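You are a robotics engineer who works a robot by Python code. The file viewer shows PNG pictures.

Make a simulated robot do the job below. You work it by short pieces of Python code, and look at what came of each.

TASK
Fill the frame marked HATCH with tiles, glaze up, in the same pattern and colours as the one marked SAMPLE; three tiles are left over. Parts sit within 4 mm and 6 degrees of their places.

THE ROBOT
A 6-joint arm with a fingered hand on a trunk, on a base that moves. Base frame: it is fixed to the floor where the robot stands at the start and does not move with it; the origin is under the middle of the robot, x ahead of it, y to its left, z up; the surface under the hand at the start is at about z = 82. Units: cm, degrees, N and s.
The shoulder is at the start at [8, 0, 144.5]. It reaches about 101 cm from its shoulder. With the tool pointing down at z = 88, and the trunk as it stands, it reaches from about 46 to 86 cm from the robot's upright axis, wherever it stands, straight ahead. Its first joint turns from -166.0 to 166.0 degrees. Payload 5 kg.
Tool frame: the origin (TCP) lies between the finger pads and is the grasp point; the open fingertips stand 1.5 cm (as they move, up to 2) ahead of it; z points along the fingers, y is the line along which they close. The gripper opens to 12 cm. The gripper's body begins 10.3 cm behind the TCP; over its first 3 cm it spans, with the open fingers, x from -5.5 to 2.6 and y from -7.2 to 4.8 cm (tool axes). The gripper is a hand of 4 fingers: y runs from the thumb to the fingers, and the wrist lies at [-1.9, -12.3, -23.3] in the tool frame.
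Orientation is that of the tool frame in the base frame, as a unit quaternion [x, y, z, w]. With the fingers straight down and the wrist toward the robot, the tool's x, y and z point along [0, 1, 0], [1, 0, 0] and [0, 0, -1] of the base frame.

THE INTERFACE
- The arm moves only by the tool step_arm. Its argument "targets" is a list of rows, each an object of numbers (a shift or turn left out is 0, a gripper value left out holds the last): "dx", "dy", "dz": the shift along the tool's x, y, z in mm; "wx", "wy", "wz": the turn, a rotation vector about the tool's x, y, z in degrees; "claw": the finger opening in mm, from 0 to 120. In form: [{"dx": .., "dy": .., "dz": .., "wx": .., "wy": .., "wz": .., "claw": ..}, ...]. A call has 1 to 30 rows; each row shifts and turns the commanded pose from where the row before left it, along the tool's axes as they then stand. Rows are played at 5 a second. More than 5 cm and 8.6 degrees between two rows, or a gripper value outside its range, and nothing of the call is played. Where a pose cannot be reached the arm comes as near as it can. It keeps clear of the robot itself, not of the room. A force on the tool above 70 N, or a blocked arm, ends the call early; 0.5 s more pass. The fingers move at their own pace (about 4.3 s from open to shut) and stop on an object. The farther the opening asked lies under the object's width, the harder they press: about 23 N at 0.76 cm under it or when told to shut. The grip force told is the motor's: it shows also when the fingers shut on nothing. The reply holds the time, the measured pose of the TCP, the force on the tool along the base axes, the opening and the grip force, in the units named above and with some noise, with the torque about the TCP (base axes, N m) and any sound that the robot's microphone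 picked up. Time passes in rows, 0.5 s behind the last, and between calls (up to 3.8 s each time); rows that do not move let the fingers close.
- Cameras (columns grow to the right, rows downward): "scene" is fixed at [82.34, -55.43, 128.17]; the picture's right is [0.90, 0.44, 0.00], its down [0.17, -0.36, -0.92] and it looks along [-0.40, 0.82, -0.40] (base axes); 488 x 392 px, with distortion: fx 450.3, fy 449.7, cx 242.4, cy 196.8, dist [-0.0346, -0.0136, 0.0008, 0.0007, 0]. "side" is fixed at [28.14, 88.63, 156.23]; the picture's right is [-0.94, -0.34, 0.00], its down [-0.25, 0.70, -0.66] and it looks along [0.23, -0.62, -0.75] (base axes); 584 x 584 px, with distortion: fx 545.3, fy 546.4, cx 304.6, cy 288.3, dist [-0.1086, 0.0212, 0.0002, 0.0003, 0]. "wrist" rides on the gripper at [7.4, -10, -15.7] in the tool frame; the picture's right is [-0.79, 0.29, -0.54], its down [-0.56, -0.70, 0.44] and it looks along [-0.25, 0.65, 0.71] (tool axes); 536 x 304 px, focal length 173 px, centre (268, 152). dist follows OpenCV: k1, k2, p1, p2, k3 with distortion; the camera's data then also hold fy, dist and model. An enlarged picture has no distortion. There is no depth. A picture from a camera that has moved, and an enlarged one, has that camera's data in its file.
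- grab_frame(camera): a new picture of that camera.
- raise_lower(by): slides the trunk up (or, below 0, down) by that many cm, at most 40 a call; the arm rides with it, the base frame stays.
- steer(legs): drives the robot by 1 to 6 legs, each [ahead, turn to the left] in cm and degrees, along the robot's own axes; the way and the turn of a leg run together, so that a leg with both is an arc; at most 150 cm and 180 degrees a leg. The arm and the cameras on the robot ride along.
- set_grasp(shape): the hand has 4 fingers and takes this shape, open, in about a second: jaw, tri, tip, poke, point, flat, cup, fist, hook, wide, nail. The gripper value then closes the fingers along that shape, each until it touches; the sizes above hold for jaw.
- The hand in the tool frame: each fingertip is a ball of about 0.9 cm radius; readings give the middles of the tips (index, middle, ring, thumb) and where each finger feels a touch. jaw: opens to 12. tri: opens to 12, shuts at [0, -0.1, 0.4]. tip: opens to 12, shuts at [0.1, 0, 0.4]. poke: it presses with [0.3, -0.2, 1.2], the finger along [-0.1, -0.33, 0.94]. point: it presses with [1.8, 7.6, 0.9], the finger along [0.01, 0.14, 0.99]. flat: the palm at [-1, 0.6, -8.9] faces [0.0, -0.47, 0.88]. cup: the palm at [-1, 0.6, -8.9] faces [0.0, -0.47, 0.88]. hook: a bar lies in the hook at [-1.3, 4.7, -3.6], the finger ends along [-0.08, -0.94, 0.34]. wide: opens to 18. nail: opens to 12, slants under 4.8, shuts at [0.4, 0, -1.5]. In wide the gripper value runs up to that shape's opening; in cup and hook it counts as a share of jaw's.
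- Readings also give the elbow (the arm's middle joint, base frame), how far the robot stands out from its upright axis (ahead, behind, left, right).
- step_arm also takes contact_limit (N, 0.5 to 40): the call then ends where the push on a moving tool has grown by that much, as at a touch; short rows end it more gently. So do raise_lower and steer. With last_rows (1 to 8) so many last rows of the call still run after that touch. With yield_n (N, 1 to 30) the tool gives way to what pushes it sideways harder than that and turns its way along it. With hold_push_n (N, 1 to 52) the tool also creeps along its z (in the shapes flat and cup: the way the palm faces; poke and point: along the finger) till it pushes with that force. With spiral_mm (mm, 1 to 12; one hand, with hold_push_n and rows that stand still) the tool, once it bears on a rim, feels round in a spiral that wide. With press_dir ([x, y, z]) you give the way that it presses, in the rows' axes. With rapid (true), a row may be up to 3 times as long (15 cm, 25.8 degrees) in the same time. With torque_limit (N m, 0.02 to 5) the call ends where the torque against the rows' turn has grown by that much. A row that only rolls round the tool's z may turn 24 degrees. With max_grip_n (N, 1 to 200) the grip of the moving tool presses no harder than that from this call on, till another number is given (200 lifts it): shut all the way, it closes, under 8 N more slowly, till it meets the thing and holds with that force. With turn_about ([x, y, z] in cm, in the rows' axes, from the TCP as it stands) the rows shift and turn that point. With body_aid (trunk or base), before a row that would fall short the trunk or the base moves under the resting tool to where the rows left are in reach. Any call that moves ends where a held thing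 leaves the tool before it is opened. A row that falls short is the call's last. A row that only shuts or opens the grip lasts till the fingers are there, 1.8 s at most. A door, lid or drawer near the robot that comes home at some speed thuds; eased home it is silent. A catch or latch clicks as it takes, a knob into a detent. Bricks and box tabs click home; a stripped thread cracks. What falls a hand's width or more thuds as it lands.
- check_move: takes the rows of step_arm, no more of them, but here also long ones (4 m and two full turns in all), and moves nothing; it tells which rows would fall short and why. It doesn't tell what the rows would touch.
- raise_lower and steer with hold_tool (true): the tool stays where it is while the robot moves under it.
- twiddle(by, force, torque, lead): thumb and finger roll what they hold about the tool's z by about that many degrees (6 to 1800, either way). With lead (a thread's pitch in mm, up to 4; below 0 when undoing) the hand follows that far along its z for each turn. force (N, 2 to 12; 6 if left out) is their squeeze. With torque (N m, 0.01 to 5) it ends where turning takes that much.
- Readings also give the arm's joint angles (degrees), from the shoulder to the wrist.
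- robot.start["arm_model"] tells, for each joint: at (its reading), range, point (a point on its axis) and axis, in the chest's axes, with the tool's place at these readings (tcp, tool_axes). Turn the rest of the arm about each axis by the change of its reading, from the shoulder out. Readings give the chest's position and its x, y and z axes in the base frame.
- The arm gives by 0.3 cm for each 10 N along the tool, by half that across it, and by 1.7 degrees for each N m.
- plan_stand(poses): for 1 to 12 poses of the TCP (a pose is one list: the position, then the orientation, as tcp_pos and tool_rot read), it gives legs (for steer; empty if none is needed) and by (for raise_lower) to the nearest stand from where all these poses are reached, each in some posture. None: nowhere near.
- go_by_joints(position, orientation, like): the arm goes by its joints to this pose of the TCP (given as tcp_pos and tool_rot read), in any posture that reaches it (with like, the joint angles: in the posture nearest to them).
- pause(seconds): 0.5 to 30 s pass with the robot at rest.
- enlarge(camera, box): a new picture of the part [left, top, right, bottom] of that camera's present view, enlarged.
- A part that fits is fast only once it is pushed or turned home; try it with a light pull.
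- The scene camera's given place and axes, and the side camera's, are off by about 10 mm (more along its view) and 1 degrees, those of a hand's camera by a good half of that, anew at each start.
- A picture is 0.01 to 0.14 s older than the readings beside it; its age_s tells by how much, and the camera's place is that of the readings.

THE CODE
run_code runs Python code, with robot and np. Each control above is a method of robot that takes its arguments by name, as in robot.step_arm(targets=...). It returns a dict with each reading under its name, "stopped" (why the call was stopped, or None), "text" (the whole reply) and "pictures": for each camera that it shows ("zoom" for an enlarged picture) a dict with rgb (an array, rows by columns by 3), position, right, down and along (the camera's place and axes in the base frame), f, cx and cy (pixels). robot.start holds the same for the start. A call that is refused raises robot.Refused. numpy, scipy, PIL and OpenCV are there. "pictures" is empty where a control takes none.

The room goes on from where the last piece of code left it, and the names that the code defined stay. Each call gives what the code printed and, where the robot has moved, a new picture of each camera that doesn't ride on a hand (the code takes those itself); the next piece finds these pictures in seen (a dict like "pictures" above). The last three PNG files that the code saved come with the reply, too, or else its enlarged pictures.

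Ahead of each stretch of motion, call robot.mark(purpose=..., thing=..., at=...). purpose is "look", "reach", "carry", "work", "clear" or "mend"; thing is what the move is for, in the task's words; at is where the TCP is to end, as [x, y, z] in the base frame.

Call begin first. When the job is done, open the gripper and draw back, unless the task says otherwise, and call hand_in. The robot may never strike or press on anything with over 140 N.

Request:
begin()

```text
The code runs in /workdir/runs/start0.
clock: 0.0
tcp_pos: [60.07, 38.63, 110.76]
tool_rot: [0.707, 0.707, 0.0, 0.0]
wrist_force: [-1.1, -0.5, 0.3]
ft_torque: [-0.01, -0.03, 0.0]
width: 11.98
gripper_force: 0.0
shape: jaw
fingertips: [[0.82, 6.81, 0.37], [-1.41, 6.87, 0.53], [-3.55, 6.91, 0.08], [0.01, -6.99, 0.17]]
joint angles: [-42.6, 35.4, 0.0, 97.9, -24.7, -103.0, 30.3]
elbow: [27.47, 17.94, 113.56]
trunk travel left (down, up): [-72.4, 11.6]
robot x, y, heading: [0.37, 0.3, 0.1]
stands out: [69.4, 29.6, 47.7, 33.8]
chest position: [0.11, -0.02, 144.56]
chest axes: [[1.0, 0.0, -0.0001], [0.0, 1.0, -0.0001], [0.0001, 0.0001, 1.0]]
at 0 s; pictures: scene, side
```

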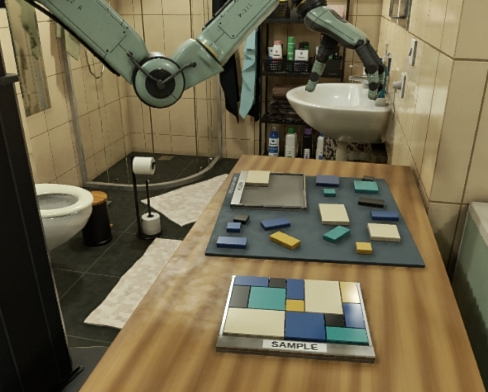

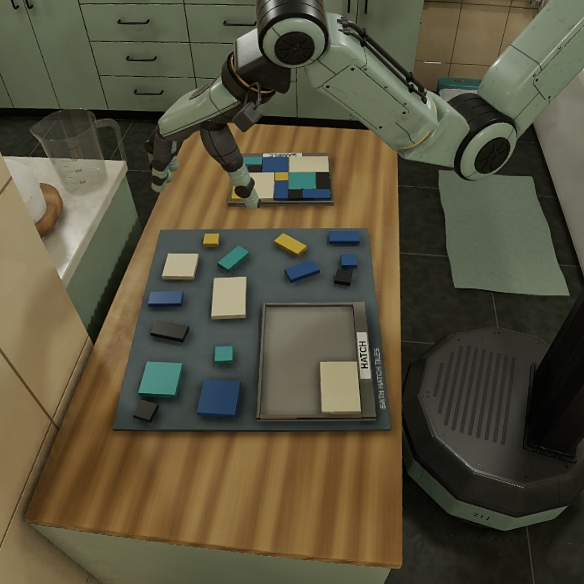

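```python
from PIL import Image
import cv2, json
print(robot.start.keys())
print(robot.start['arm_model'])
for k,v in robot.start['pictures'].items():
    print(k,{a:b for a,b in v.items() if a!='rgb'})
Z={}
def zoom(name,cam,box):
    r=robot.enlarge(camera=cam,box=box)
    p=r['pictures']['zoom']; Z[name]=p
    Image.fromarray(p['rgb']).save(name+'.png')
    print(name,p['rgb'].shape,{a:b for a,b in p.items() if a!='rgb'})
    return p
zoom('sc_sample','scene',[205,255,385,375])
zoom('sd_mat','side',[100,210,410,450])
zoom('sc_mat','scene',[195,155,435,280])
```

```text
dict_keys(['stopped', 'text', 'clock', 'tcp_pos', 'tool_rot', 'wrist_force', 'ft_torque', 'width', 'gripper_force', 'shape', 'fingertips', 'joint angles', 'elbow', 'trunk travel left (down, up)', 'robot x, y, heading', 'stands out', 'chest position', 'chest axes', 'pictures', 'arm_model'])
{'at': [-42.55, 35.44, 0.0, 97.9, -24.67, -103.04, 30.33], 'range': [[-164.0, 164.0], [-66.0, 124.0], [0.0, 0.0], [2.0, 147.0], [-164.0, 164.0], [-115.0, 115.0], [-172.0, 172.0]], 'point': [[7.99, -0.02, 10.51], [7.99, -0.02, 0.01], [13.21, 4.77, -9.94], [27.7, 18.08, -30.91], [35.49, 25.23, -26.26], [47.87, 36.59, -10.4], [52.08, 36.59, -15.99]], 'axis': [[0.0001, 0.0001, -1.0], [0.6763, -0.7367, 0.0], [0.0, 0.0, 0.0], [0.6763, -0.7367, 0.0], [0.5358, 0.4918, 0.6864], [0.4034, -0.8632, 0.3036], [0.6017, 0.0003, -0.7987]], 'slides': [False, False, False, False, False, False, False], 'tcp': [60.16, 38.55, -33.7], 'tool_axes': [[-0.0002, 1.0, 0.0003], [1.0, 0.0002, -0.0001], [-0.0001, 0.0003, -1.0]]}
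scene {'position': array([ 82.34, -55.43, 128.17]), 'right': array([0.9   , 0.4359, 0.    ]), 'down': array([ 0.1745, -0.3604, -0.9163]), 'along': array([-0.3994,  0.8247, -0.4004]), 'f': 450.3, 'cx': 242.4, 'cy': 196.8, 'fy': 449.7, 'dist': array([-0.0346, -0.0136,  0.0008,  0.0007,  0.    ]), 'model': 'radial', 'age_s': 0.032}
wrist {'position': array([ 50.21,  46.06, 126.64]), 'right': array([ 0.2884, -0.7894,  0.542 ]), 'down': array([-0.7007, -0.5598, -0.4423]), 'along': array([ 0.6526, -0.2522, -0.7146]), 'f': 173.2, 'cx': 268.0, 'cy': 152.0, 'age_s': 0.024}
side {'position': array([ 28.14,  88.63, 156.23]), 'right': array([-0.9403, -0.3403,  0.    ]), 'down': array([-0.2549,  0.7044, -0.6625]), 'along': array([ 0.2254, -0.623 , -0.7491]), 'f': 545.3, 'cx': 304.6, 'cy': 288.3, 'fy': 546.4, 'dist': array([-0.1086,  0.0212,  0.0002,  0.0003,  0.    ]), 'model': 'radial', 'age_s': 0.015}
sc_sample (392, 488, 3) {'position': array([ 82.34, -55.43, 128.17]), 'right': array([0.9   , 0.4359, 0.    ]), 'down': array([ 0.1745, -0.3604, -0.9163]), 'along': array([-0.3994,  0.8247, -0.4004]), 'f': 1211.1, 'cx': 101.3, 'cy': -124.7, 'age_s': 0.032}
sd_mat (584, 584, 3) {'position': array([ 28.14,  88.63, 156.23]), 'right': array([-0.9403, -0.3403,  0.    ]), 'down': array([-0.2549,  0.7044, -0.6625]), 'along': array([ 0.2254, -0.623 , -0.7491]), 'f': 1005.8, 'cx': 387.0, 'cy': 212.7, 'age_s': 0.015}
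sc_mat (392, 488, 3) {'position': array([ 82.34, -55.43, 128.17]), 'right': array([0.9   , 0.4359, 0.    ]), 'down': array([ 0.1745, -0.3604, -0.9163]), 'along': array([-0.3994,  0.8247, -0.4004]), 'f': 910.3, 'cx': 95.8, 'cy': 153.7, 'age_s': 0.032}
at 0 s; pictures: sc_sample.png, sd_mat.png, sc_mat.png
```

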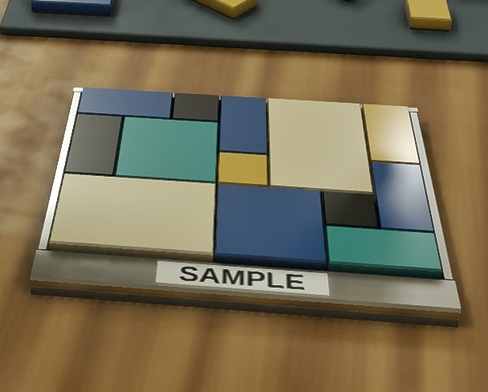

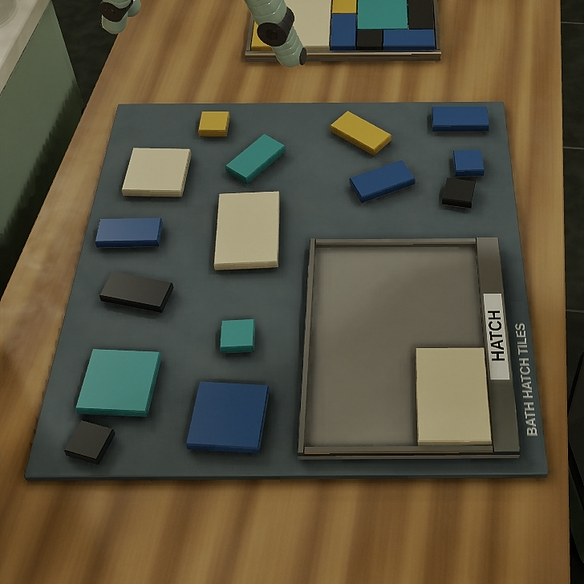

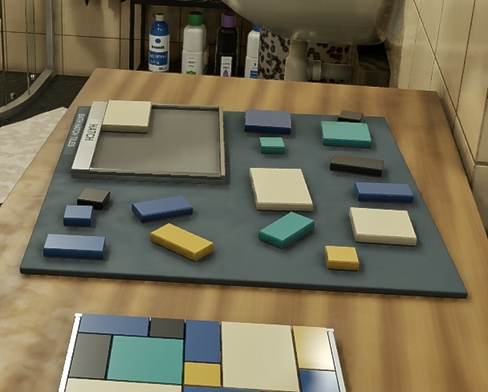

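```python
w0=robot.grab_frame(camera='wrist')['pictures']['wrist']
Image.fromarray(w0['rgb']).resize((1608,912),Image.LANCZOS).save('w0.png')
zoom('sd_sample','side',[220,135,345,220])
zoom('sd_hatch','side',[245,290,390,435])
```

```text
sd_sample (584, 584, 3) {'position': array([ 28.14,  88.63, 156.23]), 'right': array([-0.9403, -0.3403,  0.    ]), 'down': array([-0.2549,  0.7044, -0.6625]), 'along': array([ 0.2254, -0.623 , -0.7491]), 'f': 2519.5, 'cx': 395.5, 'cy': 807.2, 'age_s': 0.015}
sd_hatch (584, 584, 3) {'position': array([ 28.14,  88.63, 156.23]), 'right': array([-0.9403, -0.3403,  0.    ]), 'down': array([-0.2549,  0.7044, -0.6625]), 'along': array([ 0.2254, -0.623 , -0.7491]), 'f': 2175.5, 'cx': 239.8, 'cy': -6.5, 'age_s': 0.015}
at 0 s; pictures: w0.png, sd_sample.png, sd_hatch.png
```

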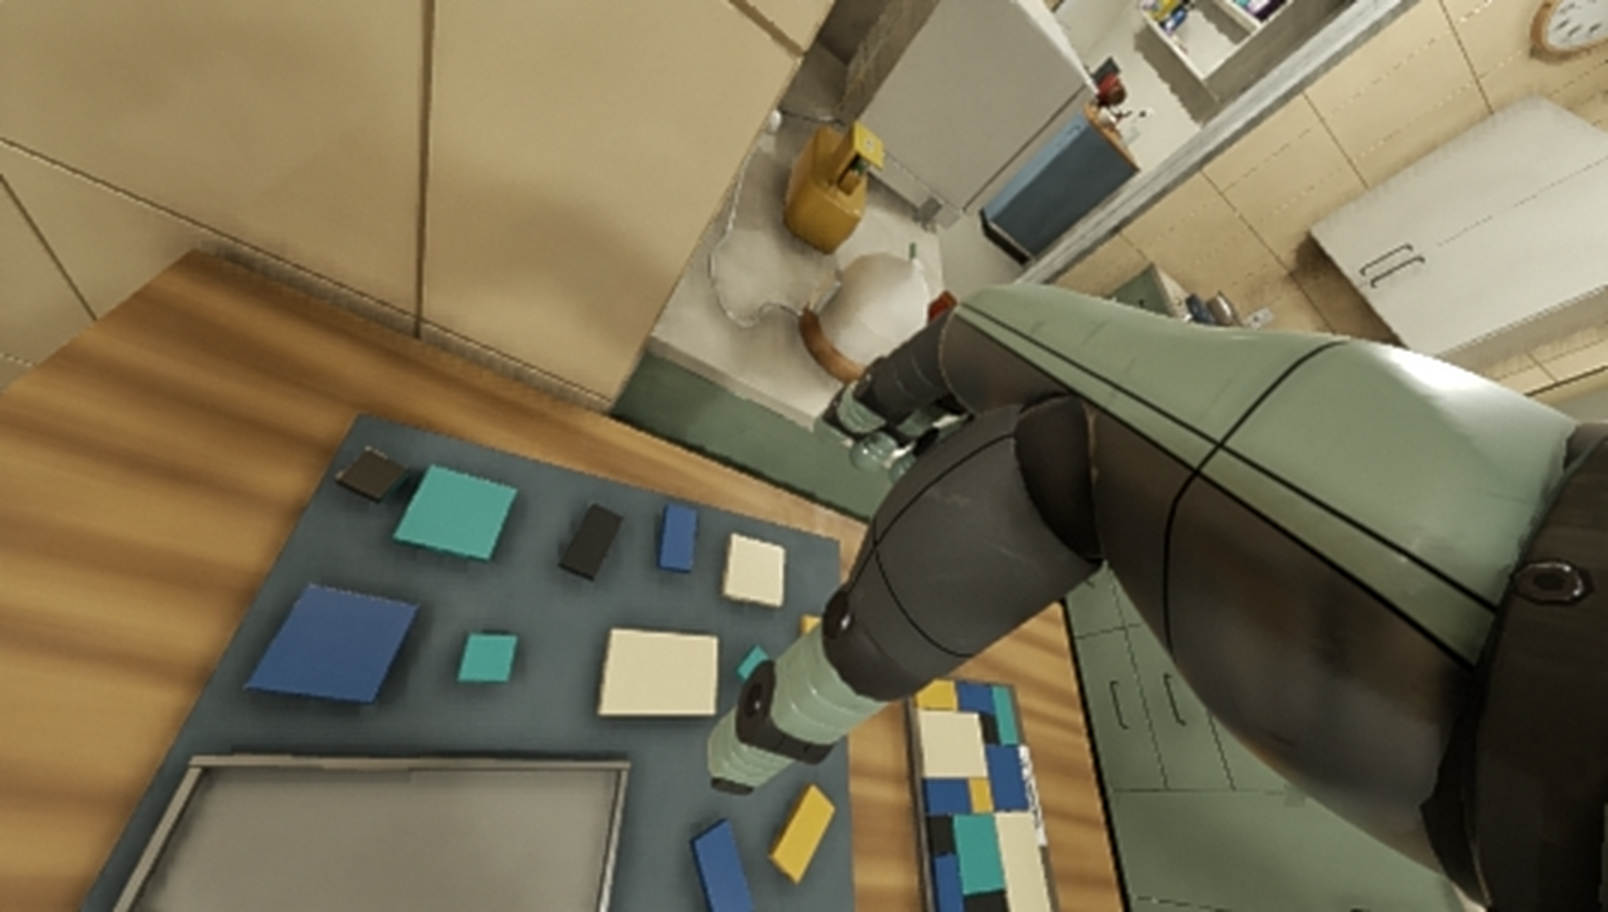

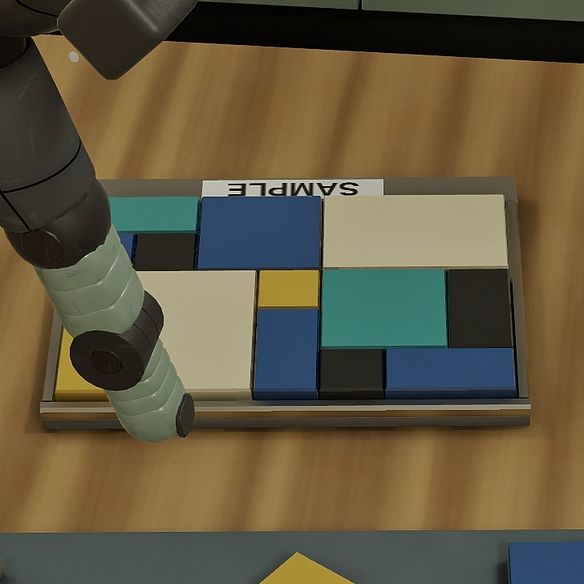

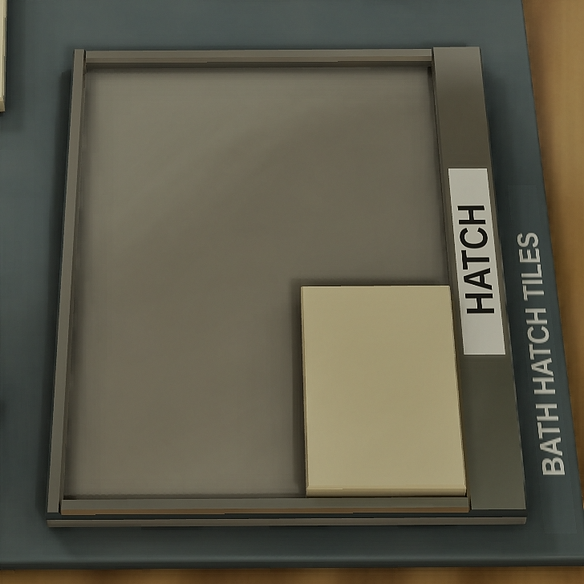

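```python
from scipy.spatial.transform import Rotation as Rot, Slerp
import pickle, time
def mosaic(cam,box,step,F):
    # pinhole mosaic with focal F made from enlargements
    ps=[]
    l,t,r,b=box
    sx,sy=step
    xs=np.linspace(l,r-sx,max(1,int(np.ceil((r-l-sx)/(sx*0.85)))+1)); ys=np.linspace(t,b-sy,max(1,int(np.ceil((b-t-sy)/(sy*0.85)))+1))
    for y in ys:
        for x in xs:
            ps.append(robot.enlarge(camera=cam,box=[int(x),int(y),int(x+sx),int(y+sy)])['pictures']['zoom'])
    ex=np.array([[(-p['cx'])/p['f'],(-p['cy'])/p['f'],(p['rgb'].shape[1]-p['cx'])/p['f'],(p['rgb'].shape[0]-p['cy'])/p['f']] for p in ps])
    x0,y0=ex[:,:2].min(0); x1,y1=ex[:,2:].max(0)
    W,H=int((x1-x0)*F),int((y1-y0)*F); cx,cy=-x0*F,-y0*F
    acc=np.zeros((H,W,3),np.float32); ww=np.zeros((H,W),np.float32)
    for p in ps:
        s=F/p['f']
        M=np.array([[s,0,cx-s*p['cx']+0.5*s-0.5],[0,s,cy-s*p['cy']+0.5*s-0.5]])
        h,w=p['rgb'].shape[:2]
        wt=np.minimum.outer(np.minimum(np.arange(h),np.arange(h)[::-1]),np.minimum(np.arange(w),np.arange(w)[::-1])).astype(np.float32).clip(0,30)
        wt=cv2.warpAffine(wt,M,(W,H))
        acc+=cv2.warpAffine(p['rgb'].astype(np.float32),M,(W,H),flags=cv2.INTER_CUBIC,borderMode=cv2.BORDER_REPLICATE)*wt[...,None]; ww+=wt
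    o={k:ps[0][k] for k in ('position','right','down','along')}
    o.update(rgb=(acc/np.maximum(ww,1e-3)[...,None]).clip(0,255).astype(np.uint8),f=F,cx=cx,cy=cy,cam=cam)
    return o
t=time.time()
SD0=mosaic('side',[100,110,410,450],(110,110),2800); print(time.time()-t)
SC0=mosaic('scene',[195,155,435,375],(100,80),2200); print(time.time()-t)
W0=mosaic('wrist',[0,110,370,304],(134,76),700); print(time.time()-t)
for n,p in (('SD0',SD0),('SC0',SC0),('W0',W0)):
    Image.fromarray(p['rgb']).save(n+'.png'); print(n,p['rgb'].shape,p['cx'],p['cy'])
```

```text
11.695258378982544
16.979938745498657
20.920991897583008
SD0 (1794, 1631, 3) 1080.166515837104 941.40814479638
SC0 (1090, 1186, 3) 233.6345703931373 207.5987841945289
W0 (784, 1495, 3) 1083.297242673596 169.77046340407102
at 0 s; pictures: SD0.png, SC0.png, W0.png
```

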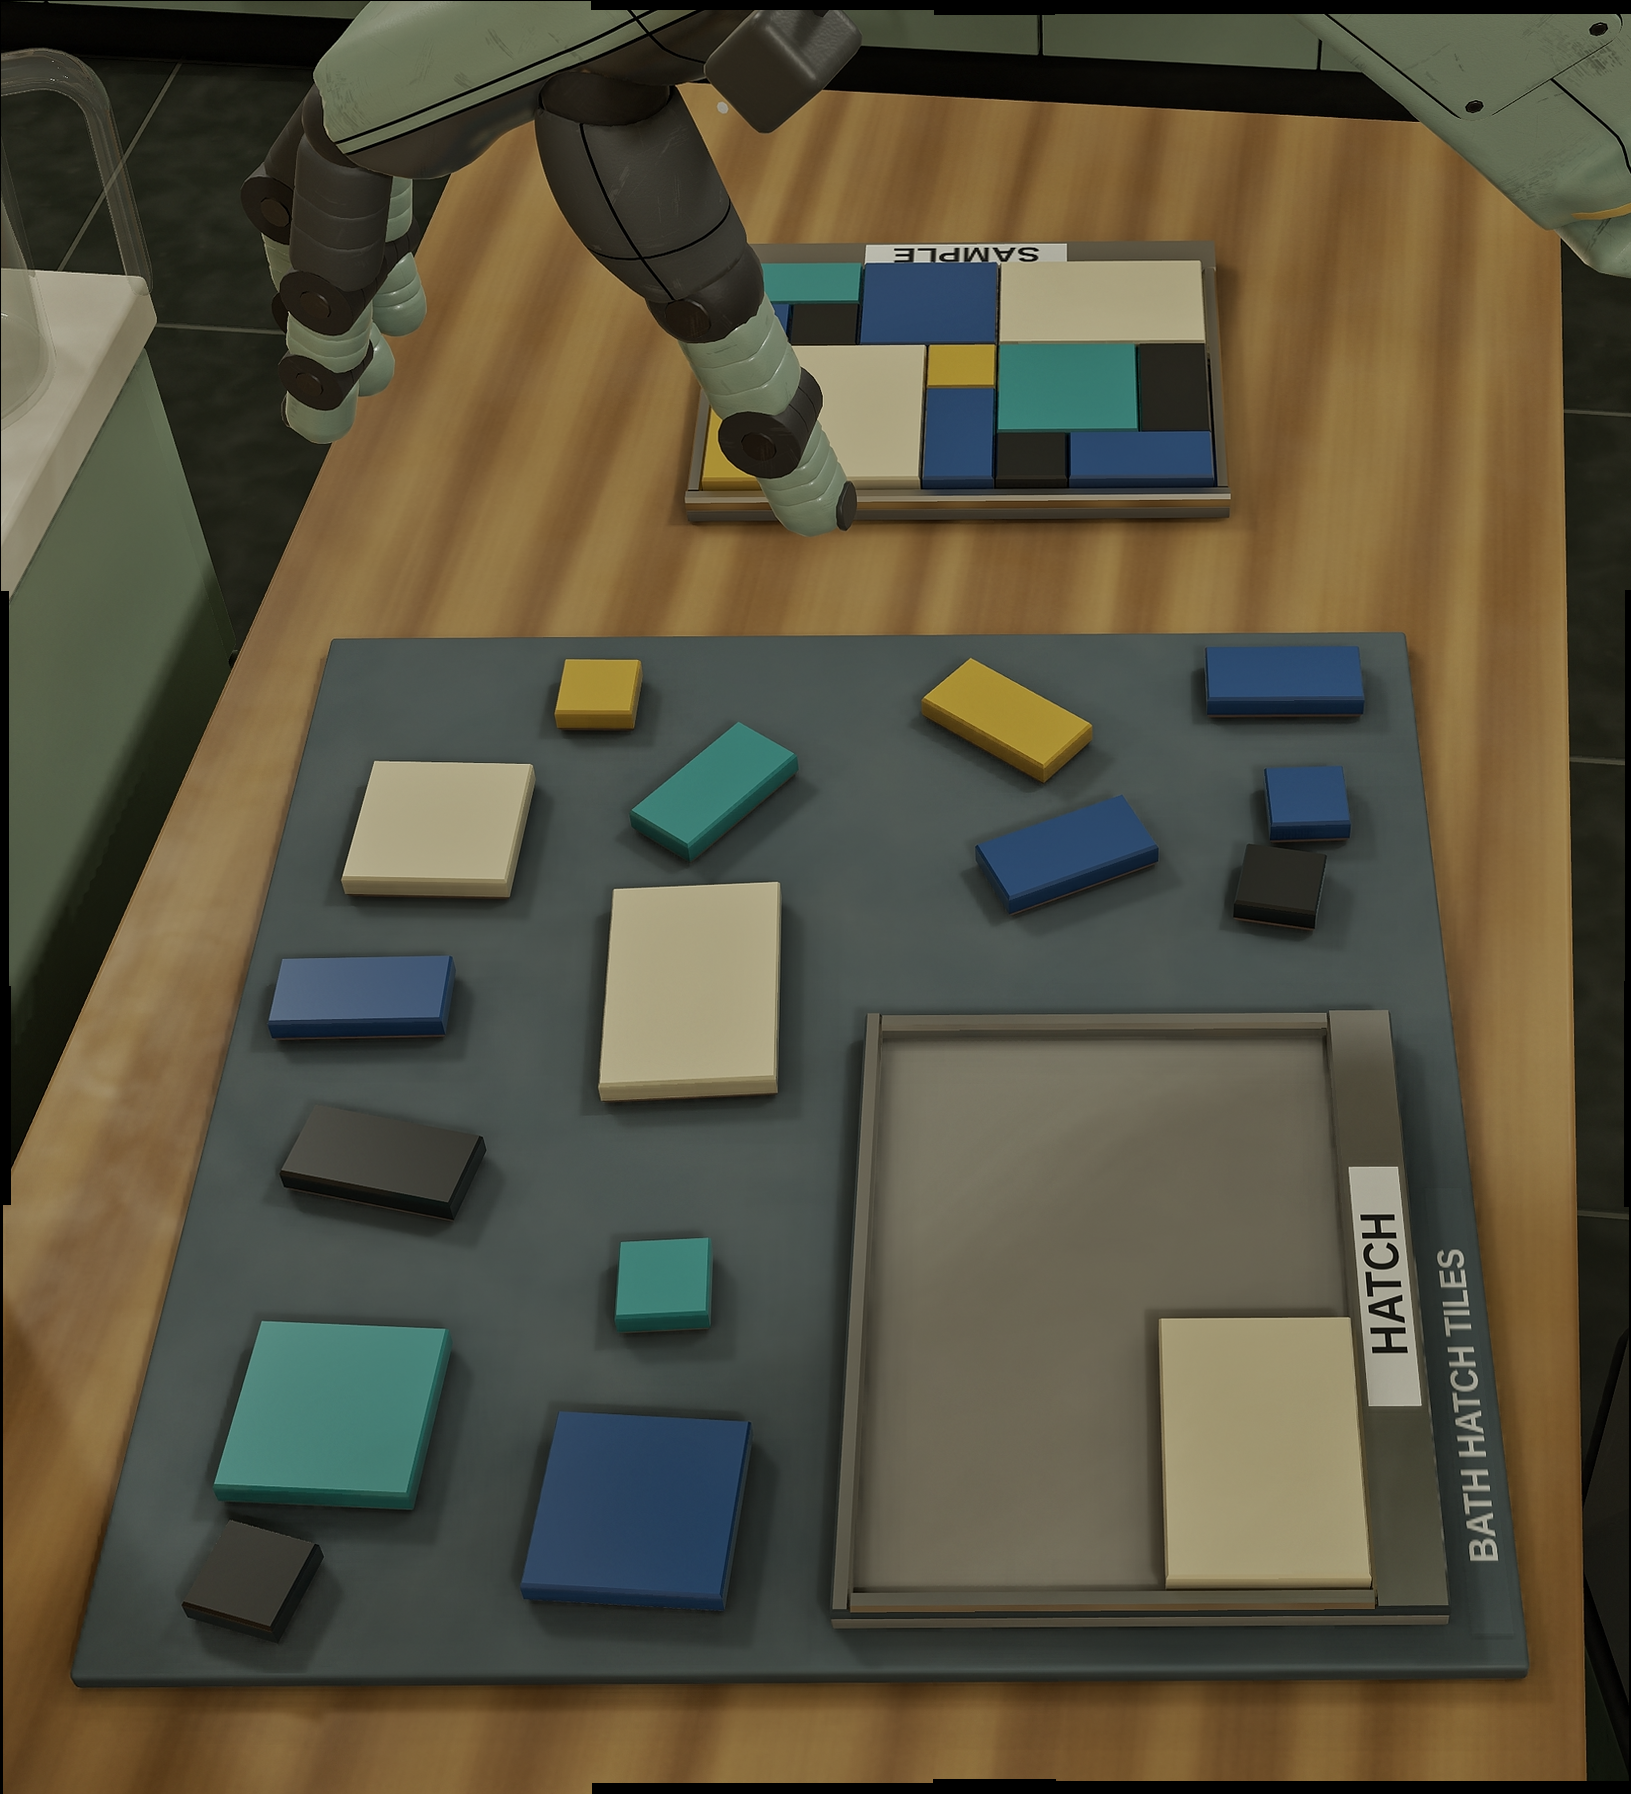

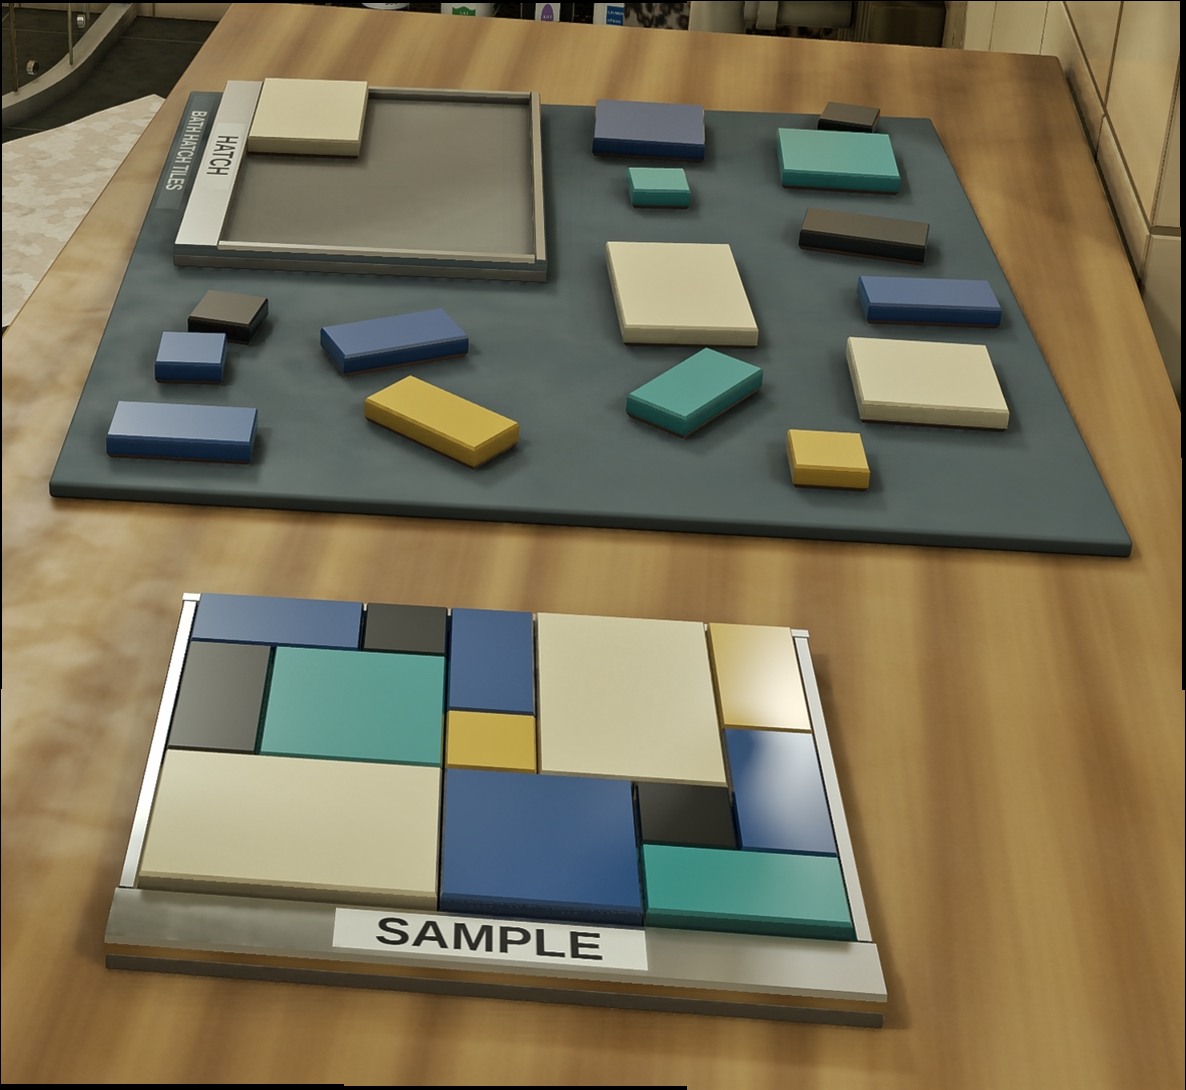

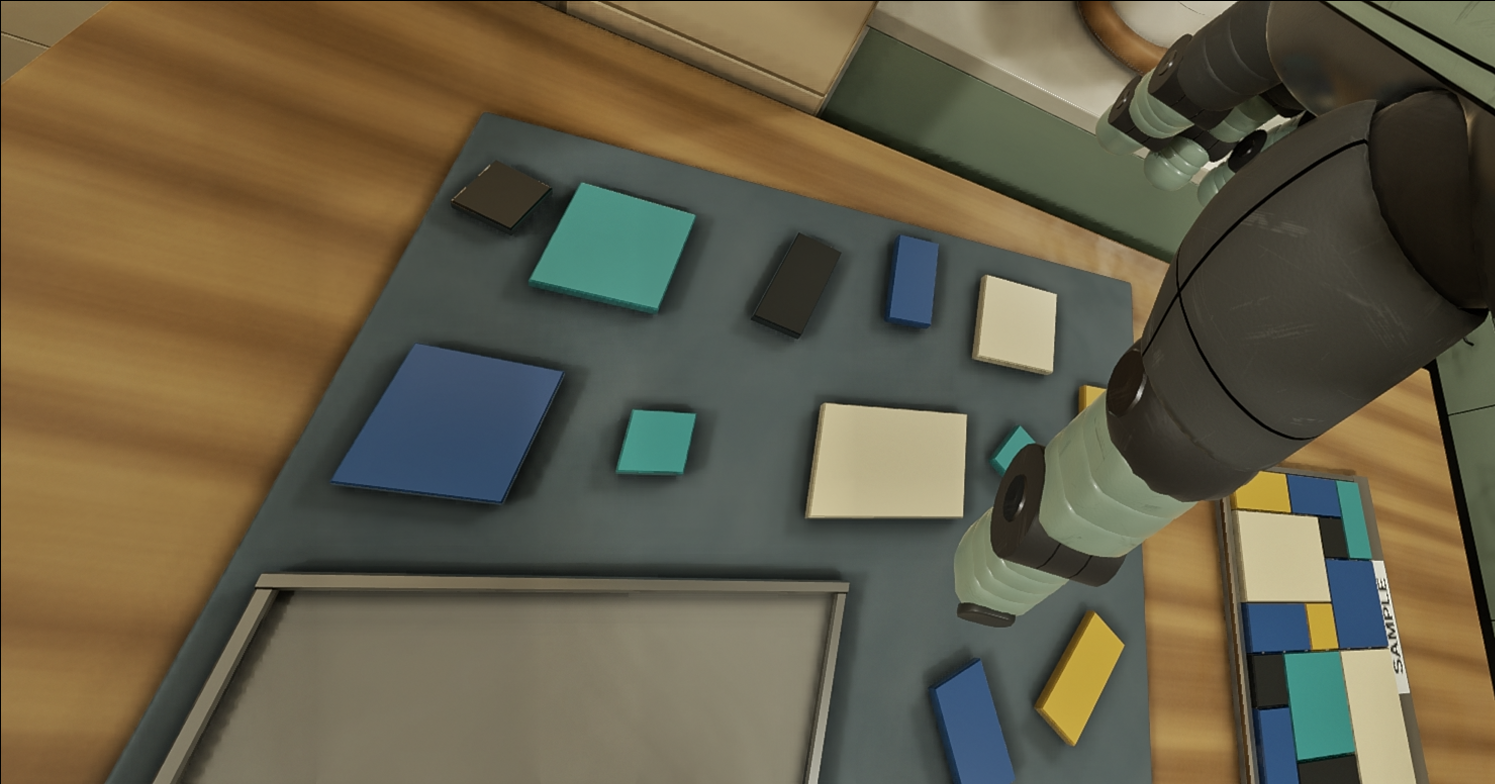

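```python
from scipy.optimize import least_squares
sd={'Y11':[(566,659),(640,660),(634,712),(556,711)],'T12':[(739,722),(796,754),(689,845),(632,811)],'Y12':[(971,658),(1092,724),(1045,767),(922,700)],
'B12a':[(1207,647),(1359,647),(1364,698),(1207,699)],'B11':[(1265,768),(1342,766),(1350,821),(1271,823)],'B12b':[(976,846),(1122,795),(1158,845),(1009,898)],
'K11a':[(1247,844),(1327,851),(1316,910),(1234,901)],'C22':[(375,761),(533,764),(511,879),(343,877)],'C23':[(614,888),(779,882),(777,1076),(599,1083)],
'B12c':[(282,959),(452,956),(443,1018),(269,1020)],'K12':[(314,1105),(483,1136),(451,1203),(280,1171)],'T11':[(621,1242),(710,1238),(709,1311),(616,1315)],
'T22':[(262,1321),(448,1329),(410,1493),(215,1486)],'B22':[(560,1412),(750,1422),(722,1594),(522,1583)],'K11b':[(229,1520),(320,1543),(274,1626),(183,1602)]}
sc={'Y11':[(869,470),(794,468),(788,430),(861,432)],'T12':[(684,418),(628,396),(707,348),(762,367)],'Y12':[(474,449),(365,398),(411,376),(518,424)],
'B12a':[(251,443),(108,436),(119,402),(257,408)],'B11':[(222,363),(156,362),(163,332),(226,333)],'B12b':[(468,333),(343,357),(321,328),(442,309)],
'K11a':[(250,321),(189,315),(208,291),(268,296)],'C22':[(1008,410),(861,401),(848,338),(985,344)],'C23':[(758,328),(623,326),(607,242),(729,244)],
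'B12c':[(1001,308),(867,303),(859,277),(990,281)],'K12':[(924,247),(799,231),(807,209),(929,223)],'T11':[(690,190),(633,189),(628,168),(684,168)],
'T22':[(900,176),(783,170),(778,129),(888,134)],'B22':[(704,144),(593,139),(596,100),(703,104)],'K11b':[(873,121),(819,116),(828,102),(879,106)]}
wr={'K11b':[(551,188),(511,229),(452,201),(495,161)],'T22':[(695,214),(657,308),(530,281),(582,183)],'B22':[(564,372),(502,501),(332,482),(416,344)],
'T11':[(696,413),(683,472),(616,471),(633,409)],'K12':[(840,251),(798,334),(752,316),(798,234)],'B12c':[(938,242),(930,323),(887,317),(900,235)],
'C22':[(1057,293),(1052,371),(975,356),(987,275)],'C23':[(967,414),(963,517),(808,516),(823,403)],'Y12':[(1124,645),(1075,745),(1038,706),(1095,612)]}
def camRT(p,d=None):
    R=np.array([p['right'],p['down'],p['along']]).T
    u,_,vt=np.linalg.svd(R); R=u@vt
    t=np.array(p['position'],float)
    if d is not None:
        t=t+R@d[:3]; R=R@Rot.from_rotvec(np.radians(d[3:6])).as_matrix()
    return R,t
def proj(P,p,d=None):
    R,t=camRT(p,d); q=(np.atleast_2d(P)-t)@R
    return np.c_[p['f']*q[:,0]/q[:,2]+p['cx'],p['f']*q[:,1]/q[:,2]+p['cy']]-0.5
def back(uv,z,p,d=None):
    R,t=camRT(p,d); uv=np.atleast_2d(np.array(uv,float))+0.5
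    r=np.c_[(uv[:,0]-p['cx'])/p['f'],(uv[:,1]-p['cy'])/p['f'],np.ones(len(uv))]@R.T
    return t+r*((z-t[2])/r[:,2])[:,None]
names=list(sd); dims={}; x0=[]
for n in names:
    P=back(sd[n],83.3,SD0); a=(P[0]-P[1]+P[3]-P[2])/2; b=(P[3]-P[0]+P[2]-P[1])/2
    dims[n]=(int(round(np.linalg.norm(a)/3)),int(round(np.linalg.norm(b)/3)))
    x0+= [*P.mean(0)[:2],np.degrees(np.arctan2(a[1],a[0]))]
def R2(a):
    a=np.radians(a); return np.array([[np.cos(a),-np.sin(a)],[np.sin(a),np.cos(a)]])
def rect(x,y,a,lx,ly,z):
    c=np.array([[1,-1],[-1,-1],[-1,1],[1,1]])*[lx/2,ly/2]
    return np.c_[c@R2(a).T+[x,y],np.full(4,z)]
def res(v):
    dsd,dsc,dw=v[:6],v[6:12],v[12:18]; p,g,z=v[18:21]; r=[]
    for i,n in enumerate(names):
        P=rect(*v[21+3*i:24+3*i],dims[n][0]*p-g,dims[n][1]*p-g,z)
        r+=list((proj(P,SD0,dsd)-sd[n]).ravel()/1.2)+list((proj(P,SC0,dsc)-sc[n]).ravel()/1.2)
        if n in wr: r+=list((proj(P,W0,dw)-wr[n]).ravel()/1.2)
    s=np.array([.6,.6,1,.6,.6,.6])
    return np.r_[r,dsd/s,dsc/s,dw/s/.55]
o=least_squares(res,np.r_[np.zeros(18),3,.2,83.3,x0]); v=o.x
np.set_printoptions(precision=2,suppress=True,linewidth=150)
sg=np.sqrt(np.diag(np.linalg.inv(o.jac.T@o.jac)))
print(np.sqrt(np.mean(o.fun**2)),v[:6],v[6:12],v[12:18],v[18:21].round(3).tolist(),sg[18:24])
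for i,n in enumerate(names): print(n,dims[n],v[21+3*i:24+3*i])
D={'side':v[:6].copy(),'scene':v[6:12].copy(),'wrist':v[12:18].copy()}
def tri(obs):
    f=lambda P:np.concatenate([(proj(P,p,D[p['cam']])[0]-uv) for p,uv in obs])
    o=least_squares(f,[60,20,83]); return o.x,o.fun
print('frame outer corners')
print(tri([(SD0,(868,1013)),(SC0,(546,260)),(W0,(849,583))]))
print(tri([(SD0,(1388,1010)),(SC0,(175,244))]))
print(tri([(SD0,(1448,1605)),(SC0,(228,81))]))
print(tri([(SD0,(833,1608)),(SC0,(540,93)),(W0,(260,574))]))
print('laid tile')
for a,b in zip([(1160,1319),(1350,1317),(1371,1577),(1166,1577)],[(360,140),(248,137),(265,79),(367,81)]): print(tri([(SD0,a),(SC0,b)]))
print('mat')
for a,b in zip([(332,639),(1405,632),(1529,1668),(71,1677)],[(1131,543),(50,483),(190,92),(930,118)]): print(tri([(SD0,a),(SC0,b)]))
print('sample')
for a,b in zip([(1001,262),(1200,261),(1213,477),(923,479)],[(437,895),(140,877),(202,594),(533,613)]): print(tri([(SD0,a),(SC0,b)]))
```

```text
0.7946477274370106 [-0.1   0.22 -0.4  -0.01  0.17  0.52] [ 0.68 -0.35 -0.37 -0.48 -0.33  0.09] [ 0.03  0.28 -0.01 -0.16 -0.08  0.31] [2.984, 0.18, 84.232] [0.03 0.02 0.43 0.36 0.34 0.6 ]
Y11 (1, 1) [70.77 22.86 19.02]
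T12 (1, 2) [ 64.56  26.1  -18.07]
Y12 (2, 1) [ 55.84  19.15 -19.02]
B12a (2, 1) [46.75 13.77 19.53]
B11 (1, 1) [44.12 19.65 21.78]
B12b (2, 1) [51.44 24.88 45.16]
K11a (1, 1) [43.84 23.85  9.45]
C22 (2, 2) [73.06 31.05 18.02]
C23 (2, 3) [61.36 34.96 22.56]
B12c (2, 1) [71.83 39.02 20.45]
K12 (2, 1) [67.73 45.03  6.59]
T11 (1, 1) [57.12 46.37 22.74]
T22 (2, 2) [64.5  53.91 16.7 ]
B22 (2, 2) [54.44 53.83 15.87]
K11b (1, 1) [63.95 59.65  3.53]
frame outer corners
(array([55.12, 34.45, 84.34]), array([ 0.53, -0.45, -0.79,  0.2 , -0.63, -1.57]))
(array([38.68, 28.58, 84.32]), array([ 0.14, -0.02,  0.2 ,  0.04]))
(array([31.27, 49.33, 84.27]), array([ 0.12, -0.02,  0.24,  0.04]))
(array([47.65, 55.28, 84.38]), array([ 1.25,  1.75, -1.79, -2.96,  2.01, -1.46]))
laid tile
(array([41.94, 43.2 , 84.83]), array([-0.42,  0.03, -0.72, -0.06]))
(array([36.48, 41.17, 84.78]), array([ 0.32, -0.04,  0.55,  0.09]))
(array([33.53, 49.45, 84.72]), array([ 0.13, -0.02,  0.26,  0.04]))
(array([39.  , 51.42, 84.82]), array([ 0.85, -0.05,  1.68,  0.13]))
mat
(array([82.27, 22.88, 83.12]), array([ 1.09,  0.37,  1.04, -0.37]))
(array([43.28,  8.88, 83.1 ]), array([-0.59,  0.13, -0.6 , -0.14]))
(array([28.65, 49.79, 83.  ]), array([ 0.5 , -0.09,  1.01,  0.21]))
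(array([67.65, 63.77, 83.09]), array([-0.03, -0.01, -0.05,  0.02]))
sample
(array([66.04, -7.49, 84.08]), array([-0.44,  0.  , -0.29, -0.  ]))
(array([ 57.84, -10.52,  84.01]), array([-0.23,  0.03, -0.16, -0.02]))
(array([52.82,  3.43, 83.99]), array([-0.38,  0.05, -0.34, -0.05]))
(array([63.85,  7.41, 84.02]), array([-0.41, -0.02, -0.35,  0.01]))
at 0 s; pictures: none, as the robot has not moved
```

```python
def up(p,s=2): return np.array(Image.fromarray(p['rgb']).resize((int(p['rgb'].shape[1]*s),int(p['rgb'].shape[0]*s)),Image.LANCZOS))
def enl(cam,box):
    p=robot.enlarge(camera=cam,box=[int(b) for b in box])['pictures']['zoom']; p['cam']=cam; return p
a=enl('scene',[222,160,282,210]); b=enl('scene',[325,320,385,368]); c=enl('scene',[345,215,405,263]); d=enl('scene',[265,165,325,213])
Image.fromarray(np.vstack([np.hstack([up(a,1.7),up(d,1.7)]),np.hstack([up(b,1.7),up(c,1.7)])])).save('a.png')
SCH0=mosaic('scene',[290,0,400,115],(80,64),2700); Image.fromarray(up(SCH0,1.5)).save('b.png')
```

```text
at 0 s; pictures: a.png, b.png
```

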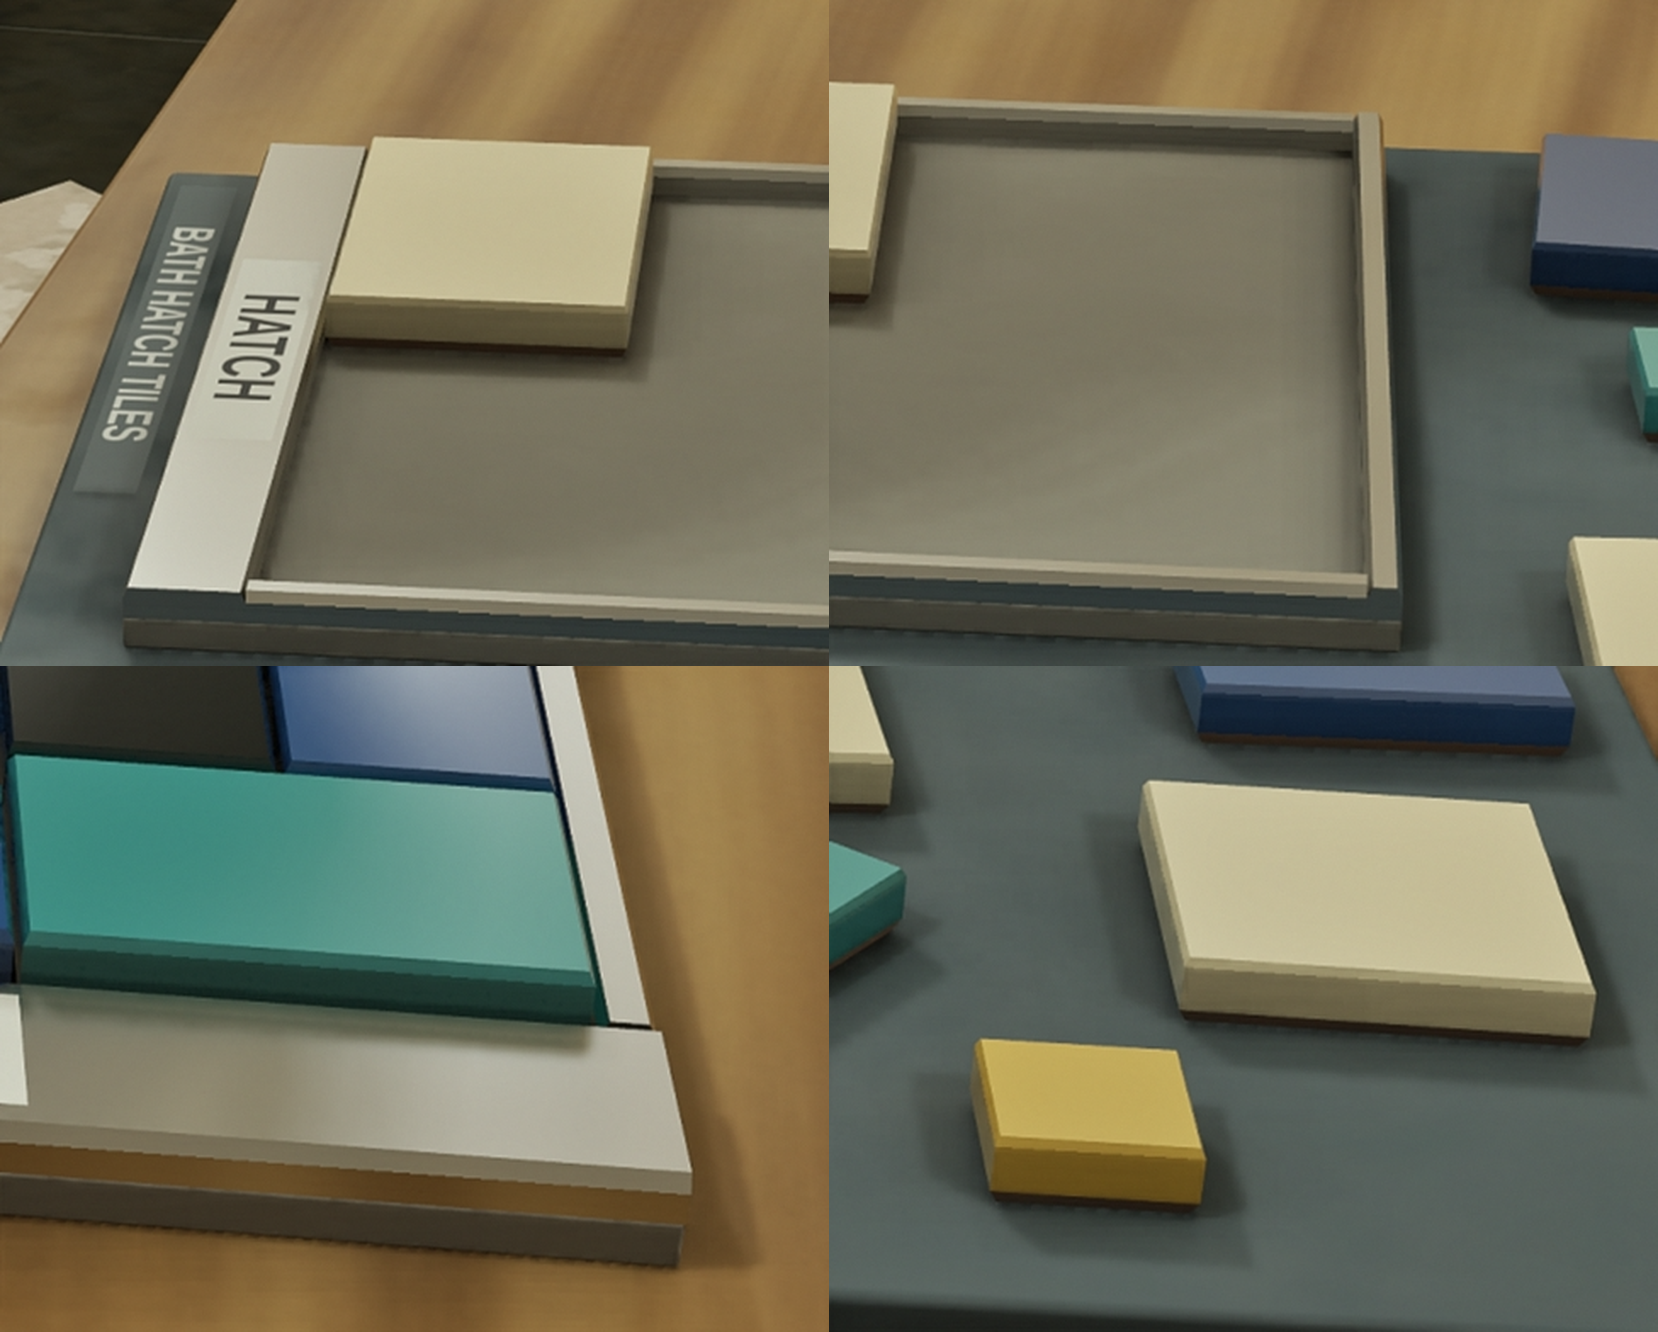

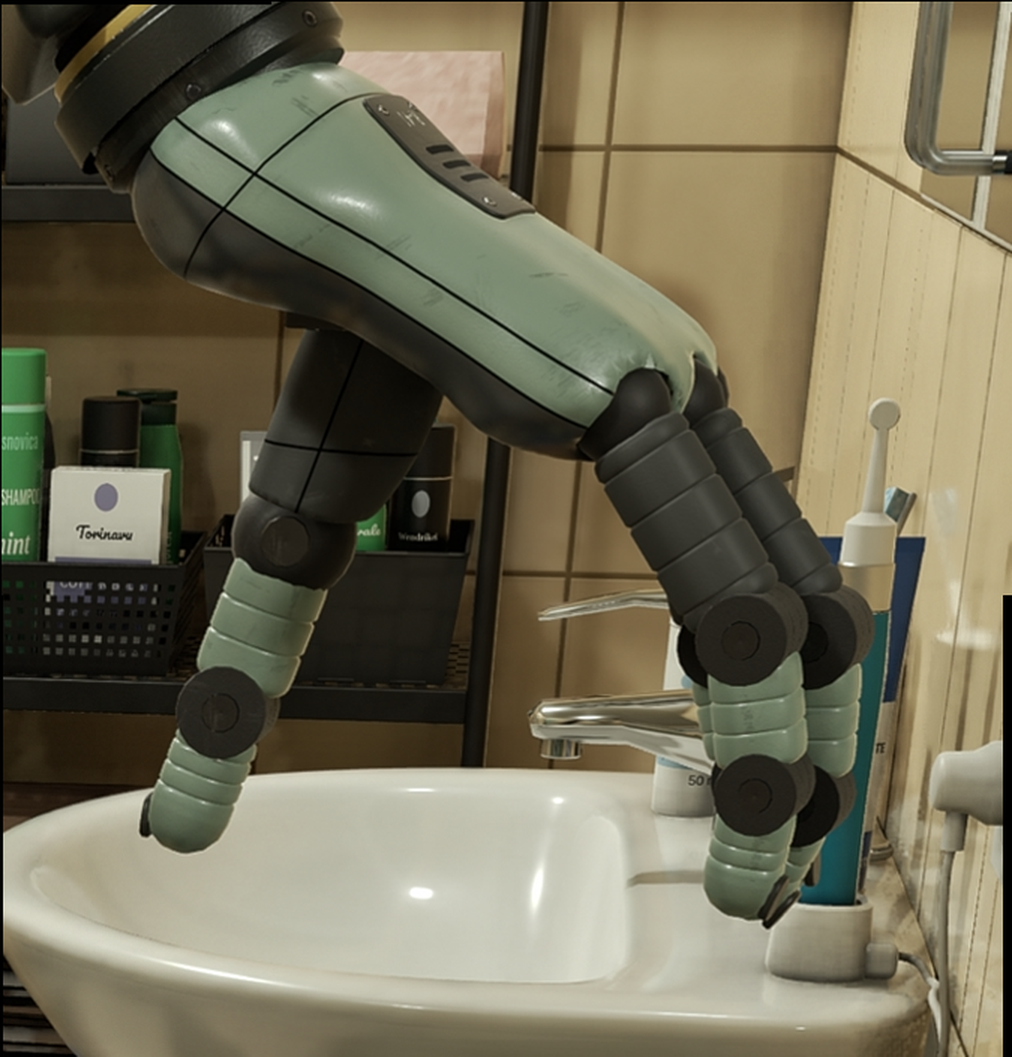

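```python
st=robot.start
def TR(r): return np.array(r['tcp_pos'],float),Rot.from_quat(r['tool_rot']).as_matrix()
def tipsW(r):
    t,R=TR(r); return np.array(r['fingertips'])@R.T+t
tw=tipsW(st)
fo=[(SD0,3,(810,500)),(SD0,0,(320,411)),(SD0,1,(362,367)),(SD0,2,(396,305)),(SCH0,3,(188/1.5,815/1.5)),(SCH0,2,(743/1.5,880/1.5)),(W0,3,(1000,570)),(W0,0,(1122,130)),(W0,1,(1168,166))]
ix={'side':0,'scene':6,'wrist':12}
def res2(v):
    return np.r_[res(v),np.concatenate([(proj(tw[i],p,v[ix[p['cam']]:ix[p['cam']]+6])[0]-uv)/3 for p,i,uv in fo])]
print(res2(v)[-18:]*3)
o=least_squares(res2,v); v=o.x; sg=np.sqrt(np.diag(np.linalg.inv(o.jac.T@o.jac)))
print(o.fun[-18:]*3)
print(np.sqrt(np.mean(o.fun**2)),v[:6],v[6:12],v[12:18],v[18:21].round(3).tolist(),sg[18:24])
for i,n in enumerate(names): print(n,dims[n],v[21+3*i:24+3*i])
D={'side':v[:6].copy(),'scene':v[6:12].copy(),'wrist':v[12:18].copy()}
print('table edge',back([(1058,57),(1180,405)],v[20]-1.8,SC0,D['scene']))
am=st['arm_model']; AP=np.array(am['point']); AX=np.array(am['axis']); A0=np.array(am['at']); RG=np.array(am['range'])
def fk(q,chest):
    R=np.array(am['tool_axes']).T; p=np.array(am['tcp'],float); e=AP[3].copy()
    for j in (6,5,4,3,1,0):
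        Q=Rot.from_rotvec(AX[j]*np.radians(q[j]-A0[j])).as_matrix(); p=Q@(p-AP[j])+AP[j]; R=Q@R
        if j<3: e=Q@(e-AP[j])+AP[j]
    return p+chest,R,e+chest
def Ryaw(a):
    a=np.radians(a); y=np.array([np.cos(a),np.sin(a),0]); z=np.array([0,0,-1.]); return np.c_[np.cross(y,z),y,z]
def ik(p,R,chest,q0=A0):
    J=[0,1,3,4,5,6]
    def f(x):
        q=np.zeros(7); q[J]=x; a,b,_=fk(q,chest); return np.r_[a-p,Rot.from_matrix(b@R.T).as_rotvec()*30]
    o=least_squares(f,np.array(q0)[J]); q=np.zeros(7); q[J]=o.x; return q,o.cost
for dz in (0,10):
  ch=np.array(st['chest position'])+[0,0,dz]
  for nm,p in (('hatch',[44,42,85]),('far',[64,60,84]),('near',[47,14,84]),('y11',[71,23,84])):
    print(dz,nm,[(a,int(ik(p,Ryaw(a),ch)[0][5]),int(ik(np.array(p)+[0,0,8],Ryaw(a),ch)[0][5])) for a in (-70,-45,-20,0,20,70,110)], fk(ik(p,Ryaw(20),ch)[0],ch)[2])
```

```text
[  8.27 -10.85   5.49  -7.15   4.05  -7.4    3.97  -4.38  -3.6   -1.21   1.43   4.82  -7.93   9.36  -4.04   6.17  -3.25   6.73]
[ 1.88 -4.94  0.64 -1.7  -0.73 -2.16 -0.8   0.75 -0.74 -2.13  2.72  3.63 -3.23 -0.95 -2.84  1.72 -2.49  2.34]
0.8102580407869193 [ 0.19 -0.12 -0.57 -0.18  0.08  0.5 ] [ 0.58 -0.27 -0.81 -0.51 -0.36  0.1 ] [-0.17  0.5  -0.11 -0.    0.28  0.26] [2.993, 0.181, 84.131] [0.02 0.02 0.14 0.08 0.12 0.59]
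Y11 (1, 1) [70.77 22.68 19.06]
T12 (1, 2) [ 64.54  25.92 -18.06]
Y12 (2, 1) [ 55.79  18.96 -19.01]
B12a (2, 1) [46.66 13.56 19.57]
B11 (1, 1) [44.03 19.44 21.83]
B12b (2, 1) [51.37 24.68 45.17]
K11a (1, 1) [43.75 23.64  9.51]
C22 (2, 2) [73.07 30.88 18.05]
C23 (2, 3) [61.33 34.8  22.59]
B12c (2, 1) [71.83 38.87 20.47]
K12 (2, 1) [67.72 44.89  6.62]
T11 (1, 1) [57.06 46.23 22.76]
T22 (2, 2) [64.48 53.78 16.74]
B22 (2, 2) [54.38 53.69 15.89]
K11b (1, 1) [63.92 59.54  3.57]
table edge [[72.59 78.87 82.33]
 [83.01 36.15 82.33]]
0 hatch [(-70, -110, -122), (-45, -103, -113), (-20, -92, -102), (0, -81, -92), (20, -71, -84), (70, -69, -81), (110, -85, -96)] [ 13.69   8.01 104.87]
0 far [(-70, -76, -83), (-45, -67, -74), (-20, -55, -62), (0, -45, -52), (20, -35, -42), (70, -33, -40), (110, -51, -58)] [ 31.18  27.37 124.88]
0 near [(-70, -109, -119), (-45, -94, -105), (-20, -78, -91), (0, -68, -81), (20, -65, -79), (70, -86, -98), (110, -107, -117)] [  3.38  -1.38 103.97]
0 y11 [(-70, -77, -96), (-45, -76, -88), (-20, -66, -78), (0, -59, -71), (20, -56, -69), (70, -67, -79), (110, -74, -82)] [ 27.65   6.36 109.23]
10 hatch [(-70, -84, -106), (-45, -86, -100), (-20, -77, -89), (0, -67, -78), (20, -56, -68), (70, -53, -66), (110, -71, -83)] [ 13.97   8.42 115.  ]
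10 far [(-70, -68, -75), (-45, -59, -65), (-20, -47, -54), (0, -37, -43), (20, -26, -33), (70, -24, -31), (110, -43, -50)] [ 29.72  25.32 130.87]
10 near [(-70, -95, -106), (-45, -81, -92), (-20, -64, -75), (0, -52, -65), (20, -48, -61), (70, -72, -84), (110, -93, -104)] [  3.84  -1.25 113.92]
10 y11 [(-70, -66, -75), (-45, -54, -73), (-20, -47, -63), (0, -39, -55), (20, -35, -52), (70, -45, -63), (110, -64, -72)] [ 30.34   7.23 121.03]
at 0 s; pictures: none, as the robot has not moved
```

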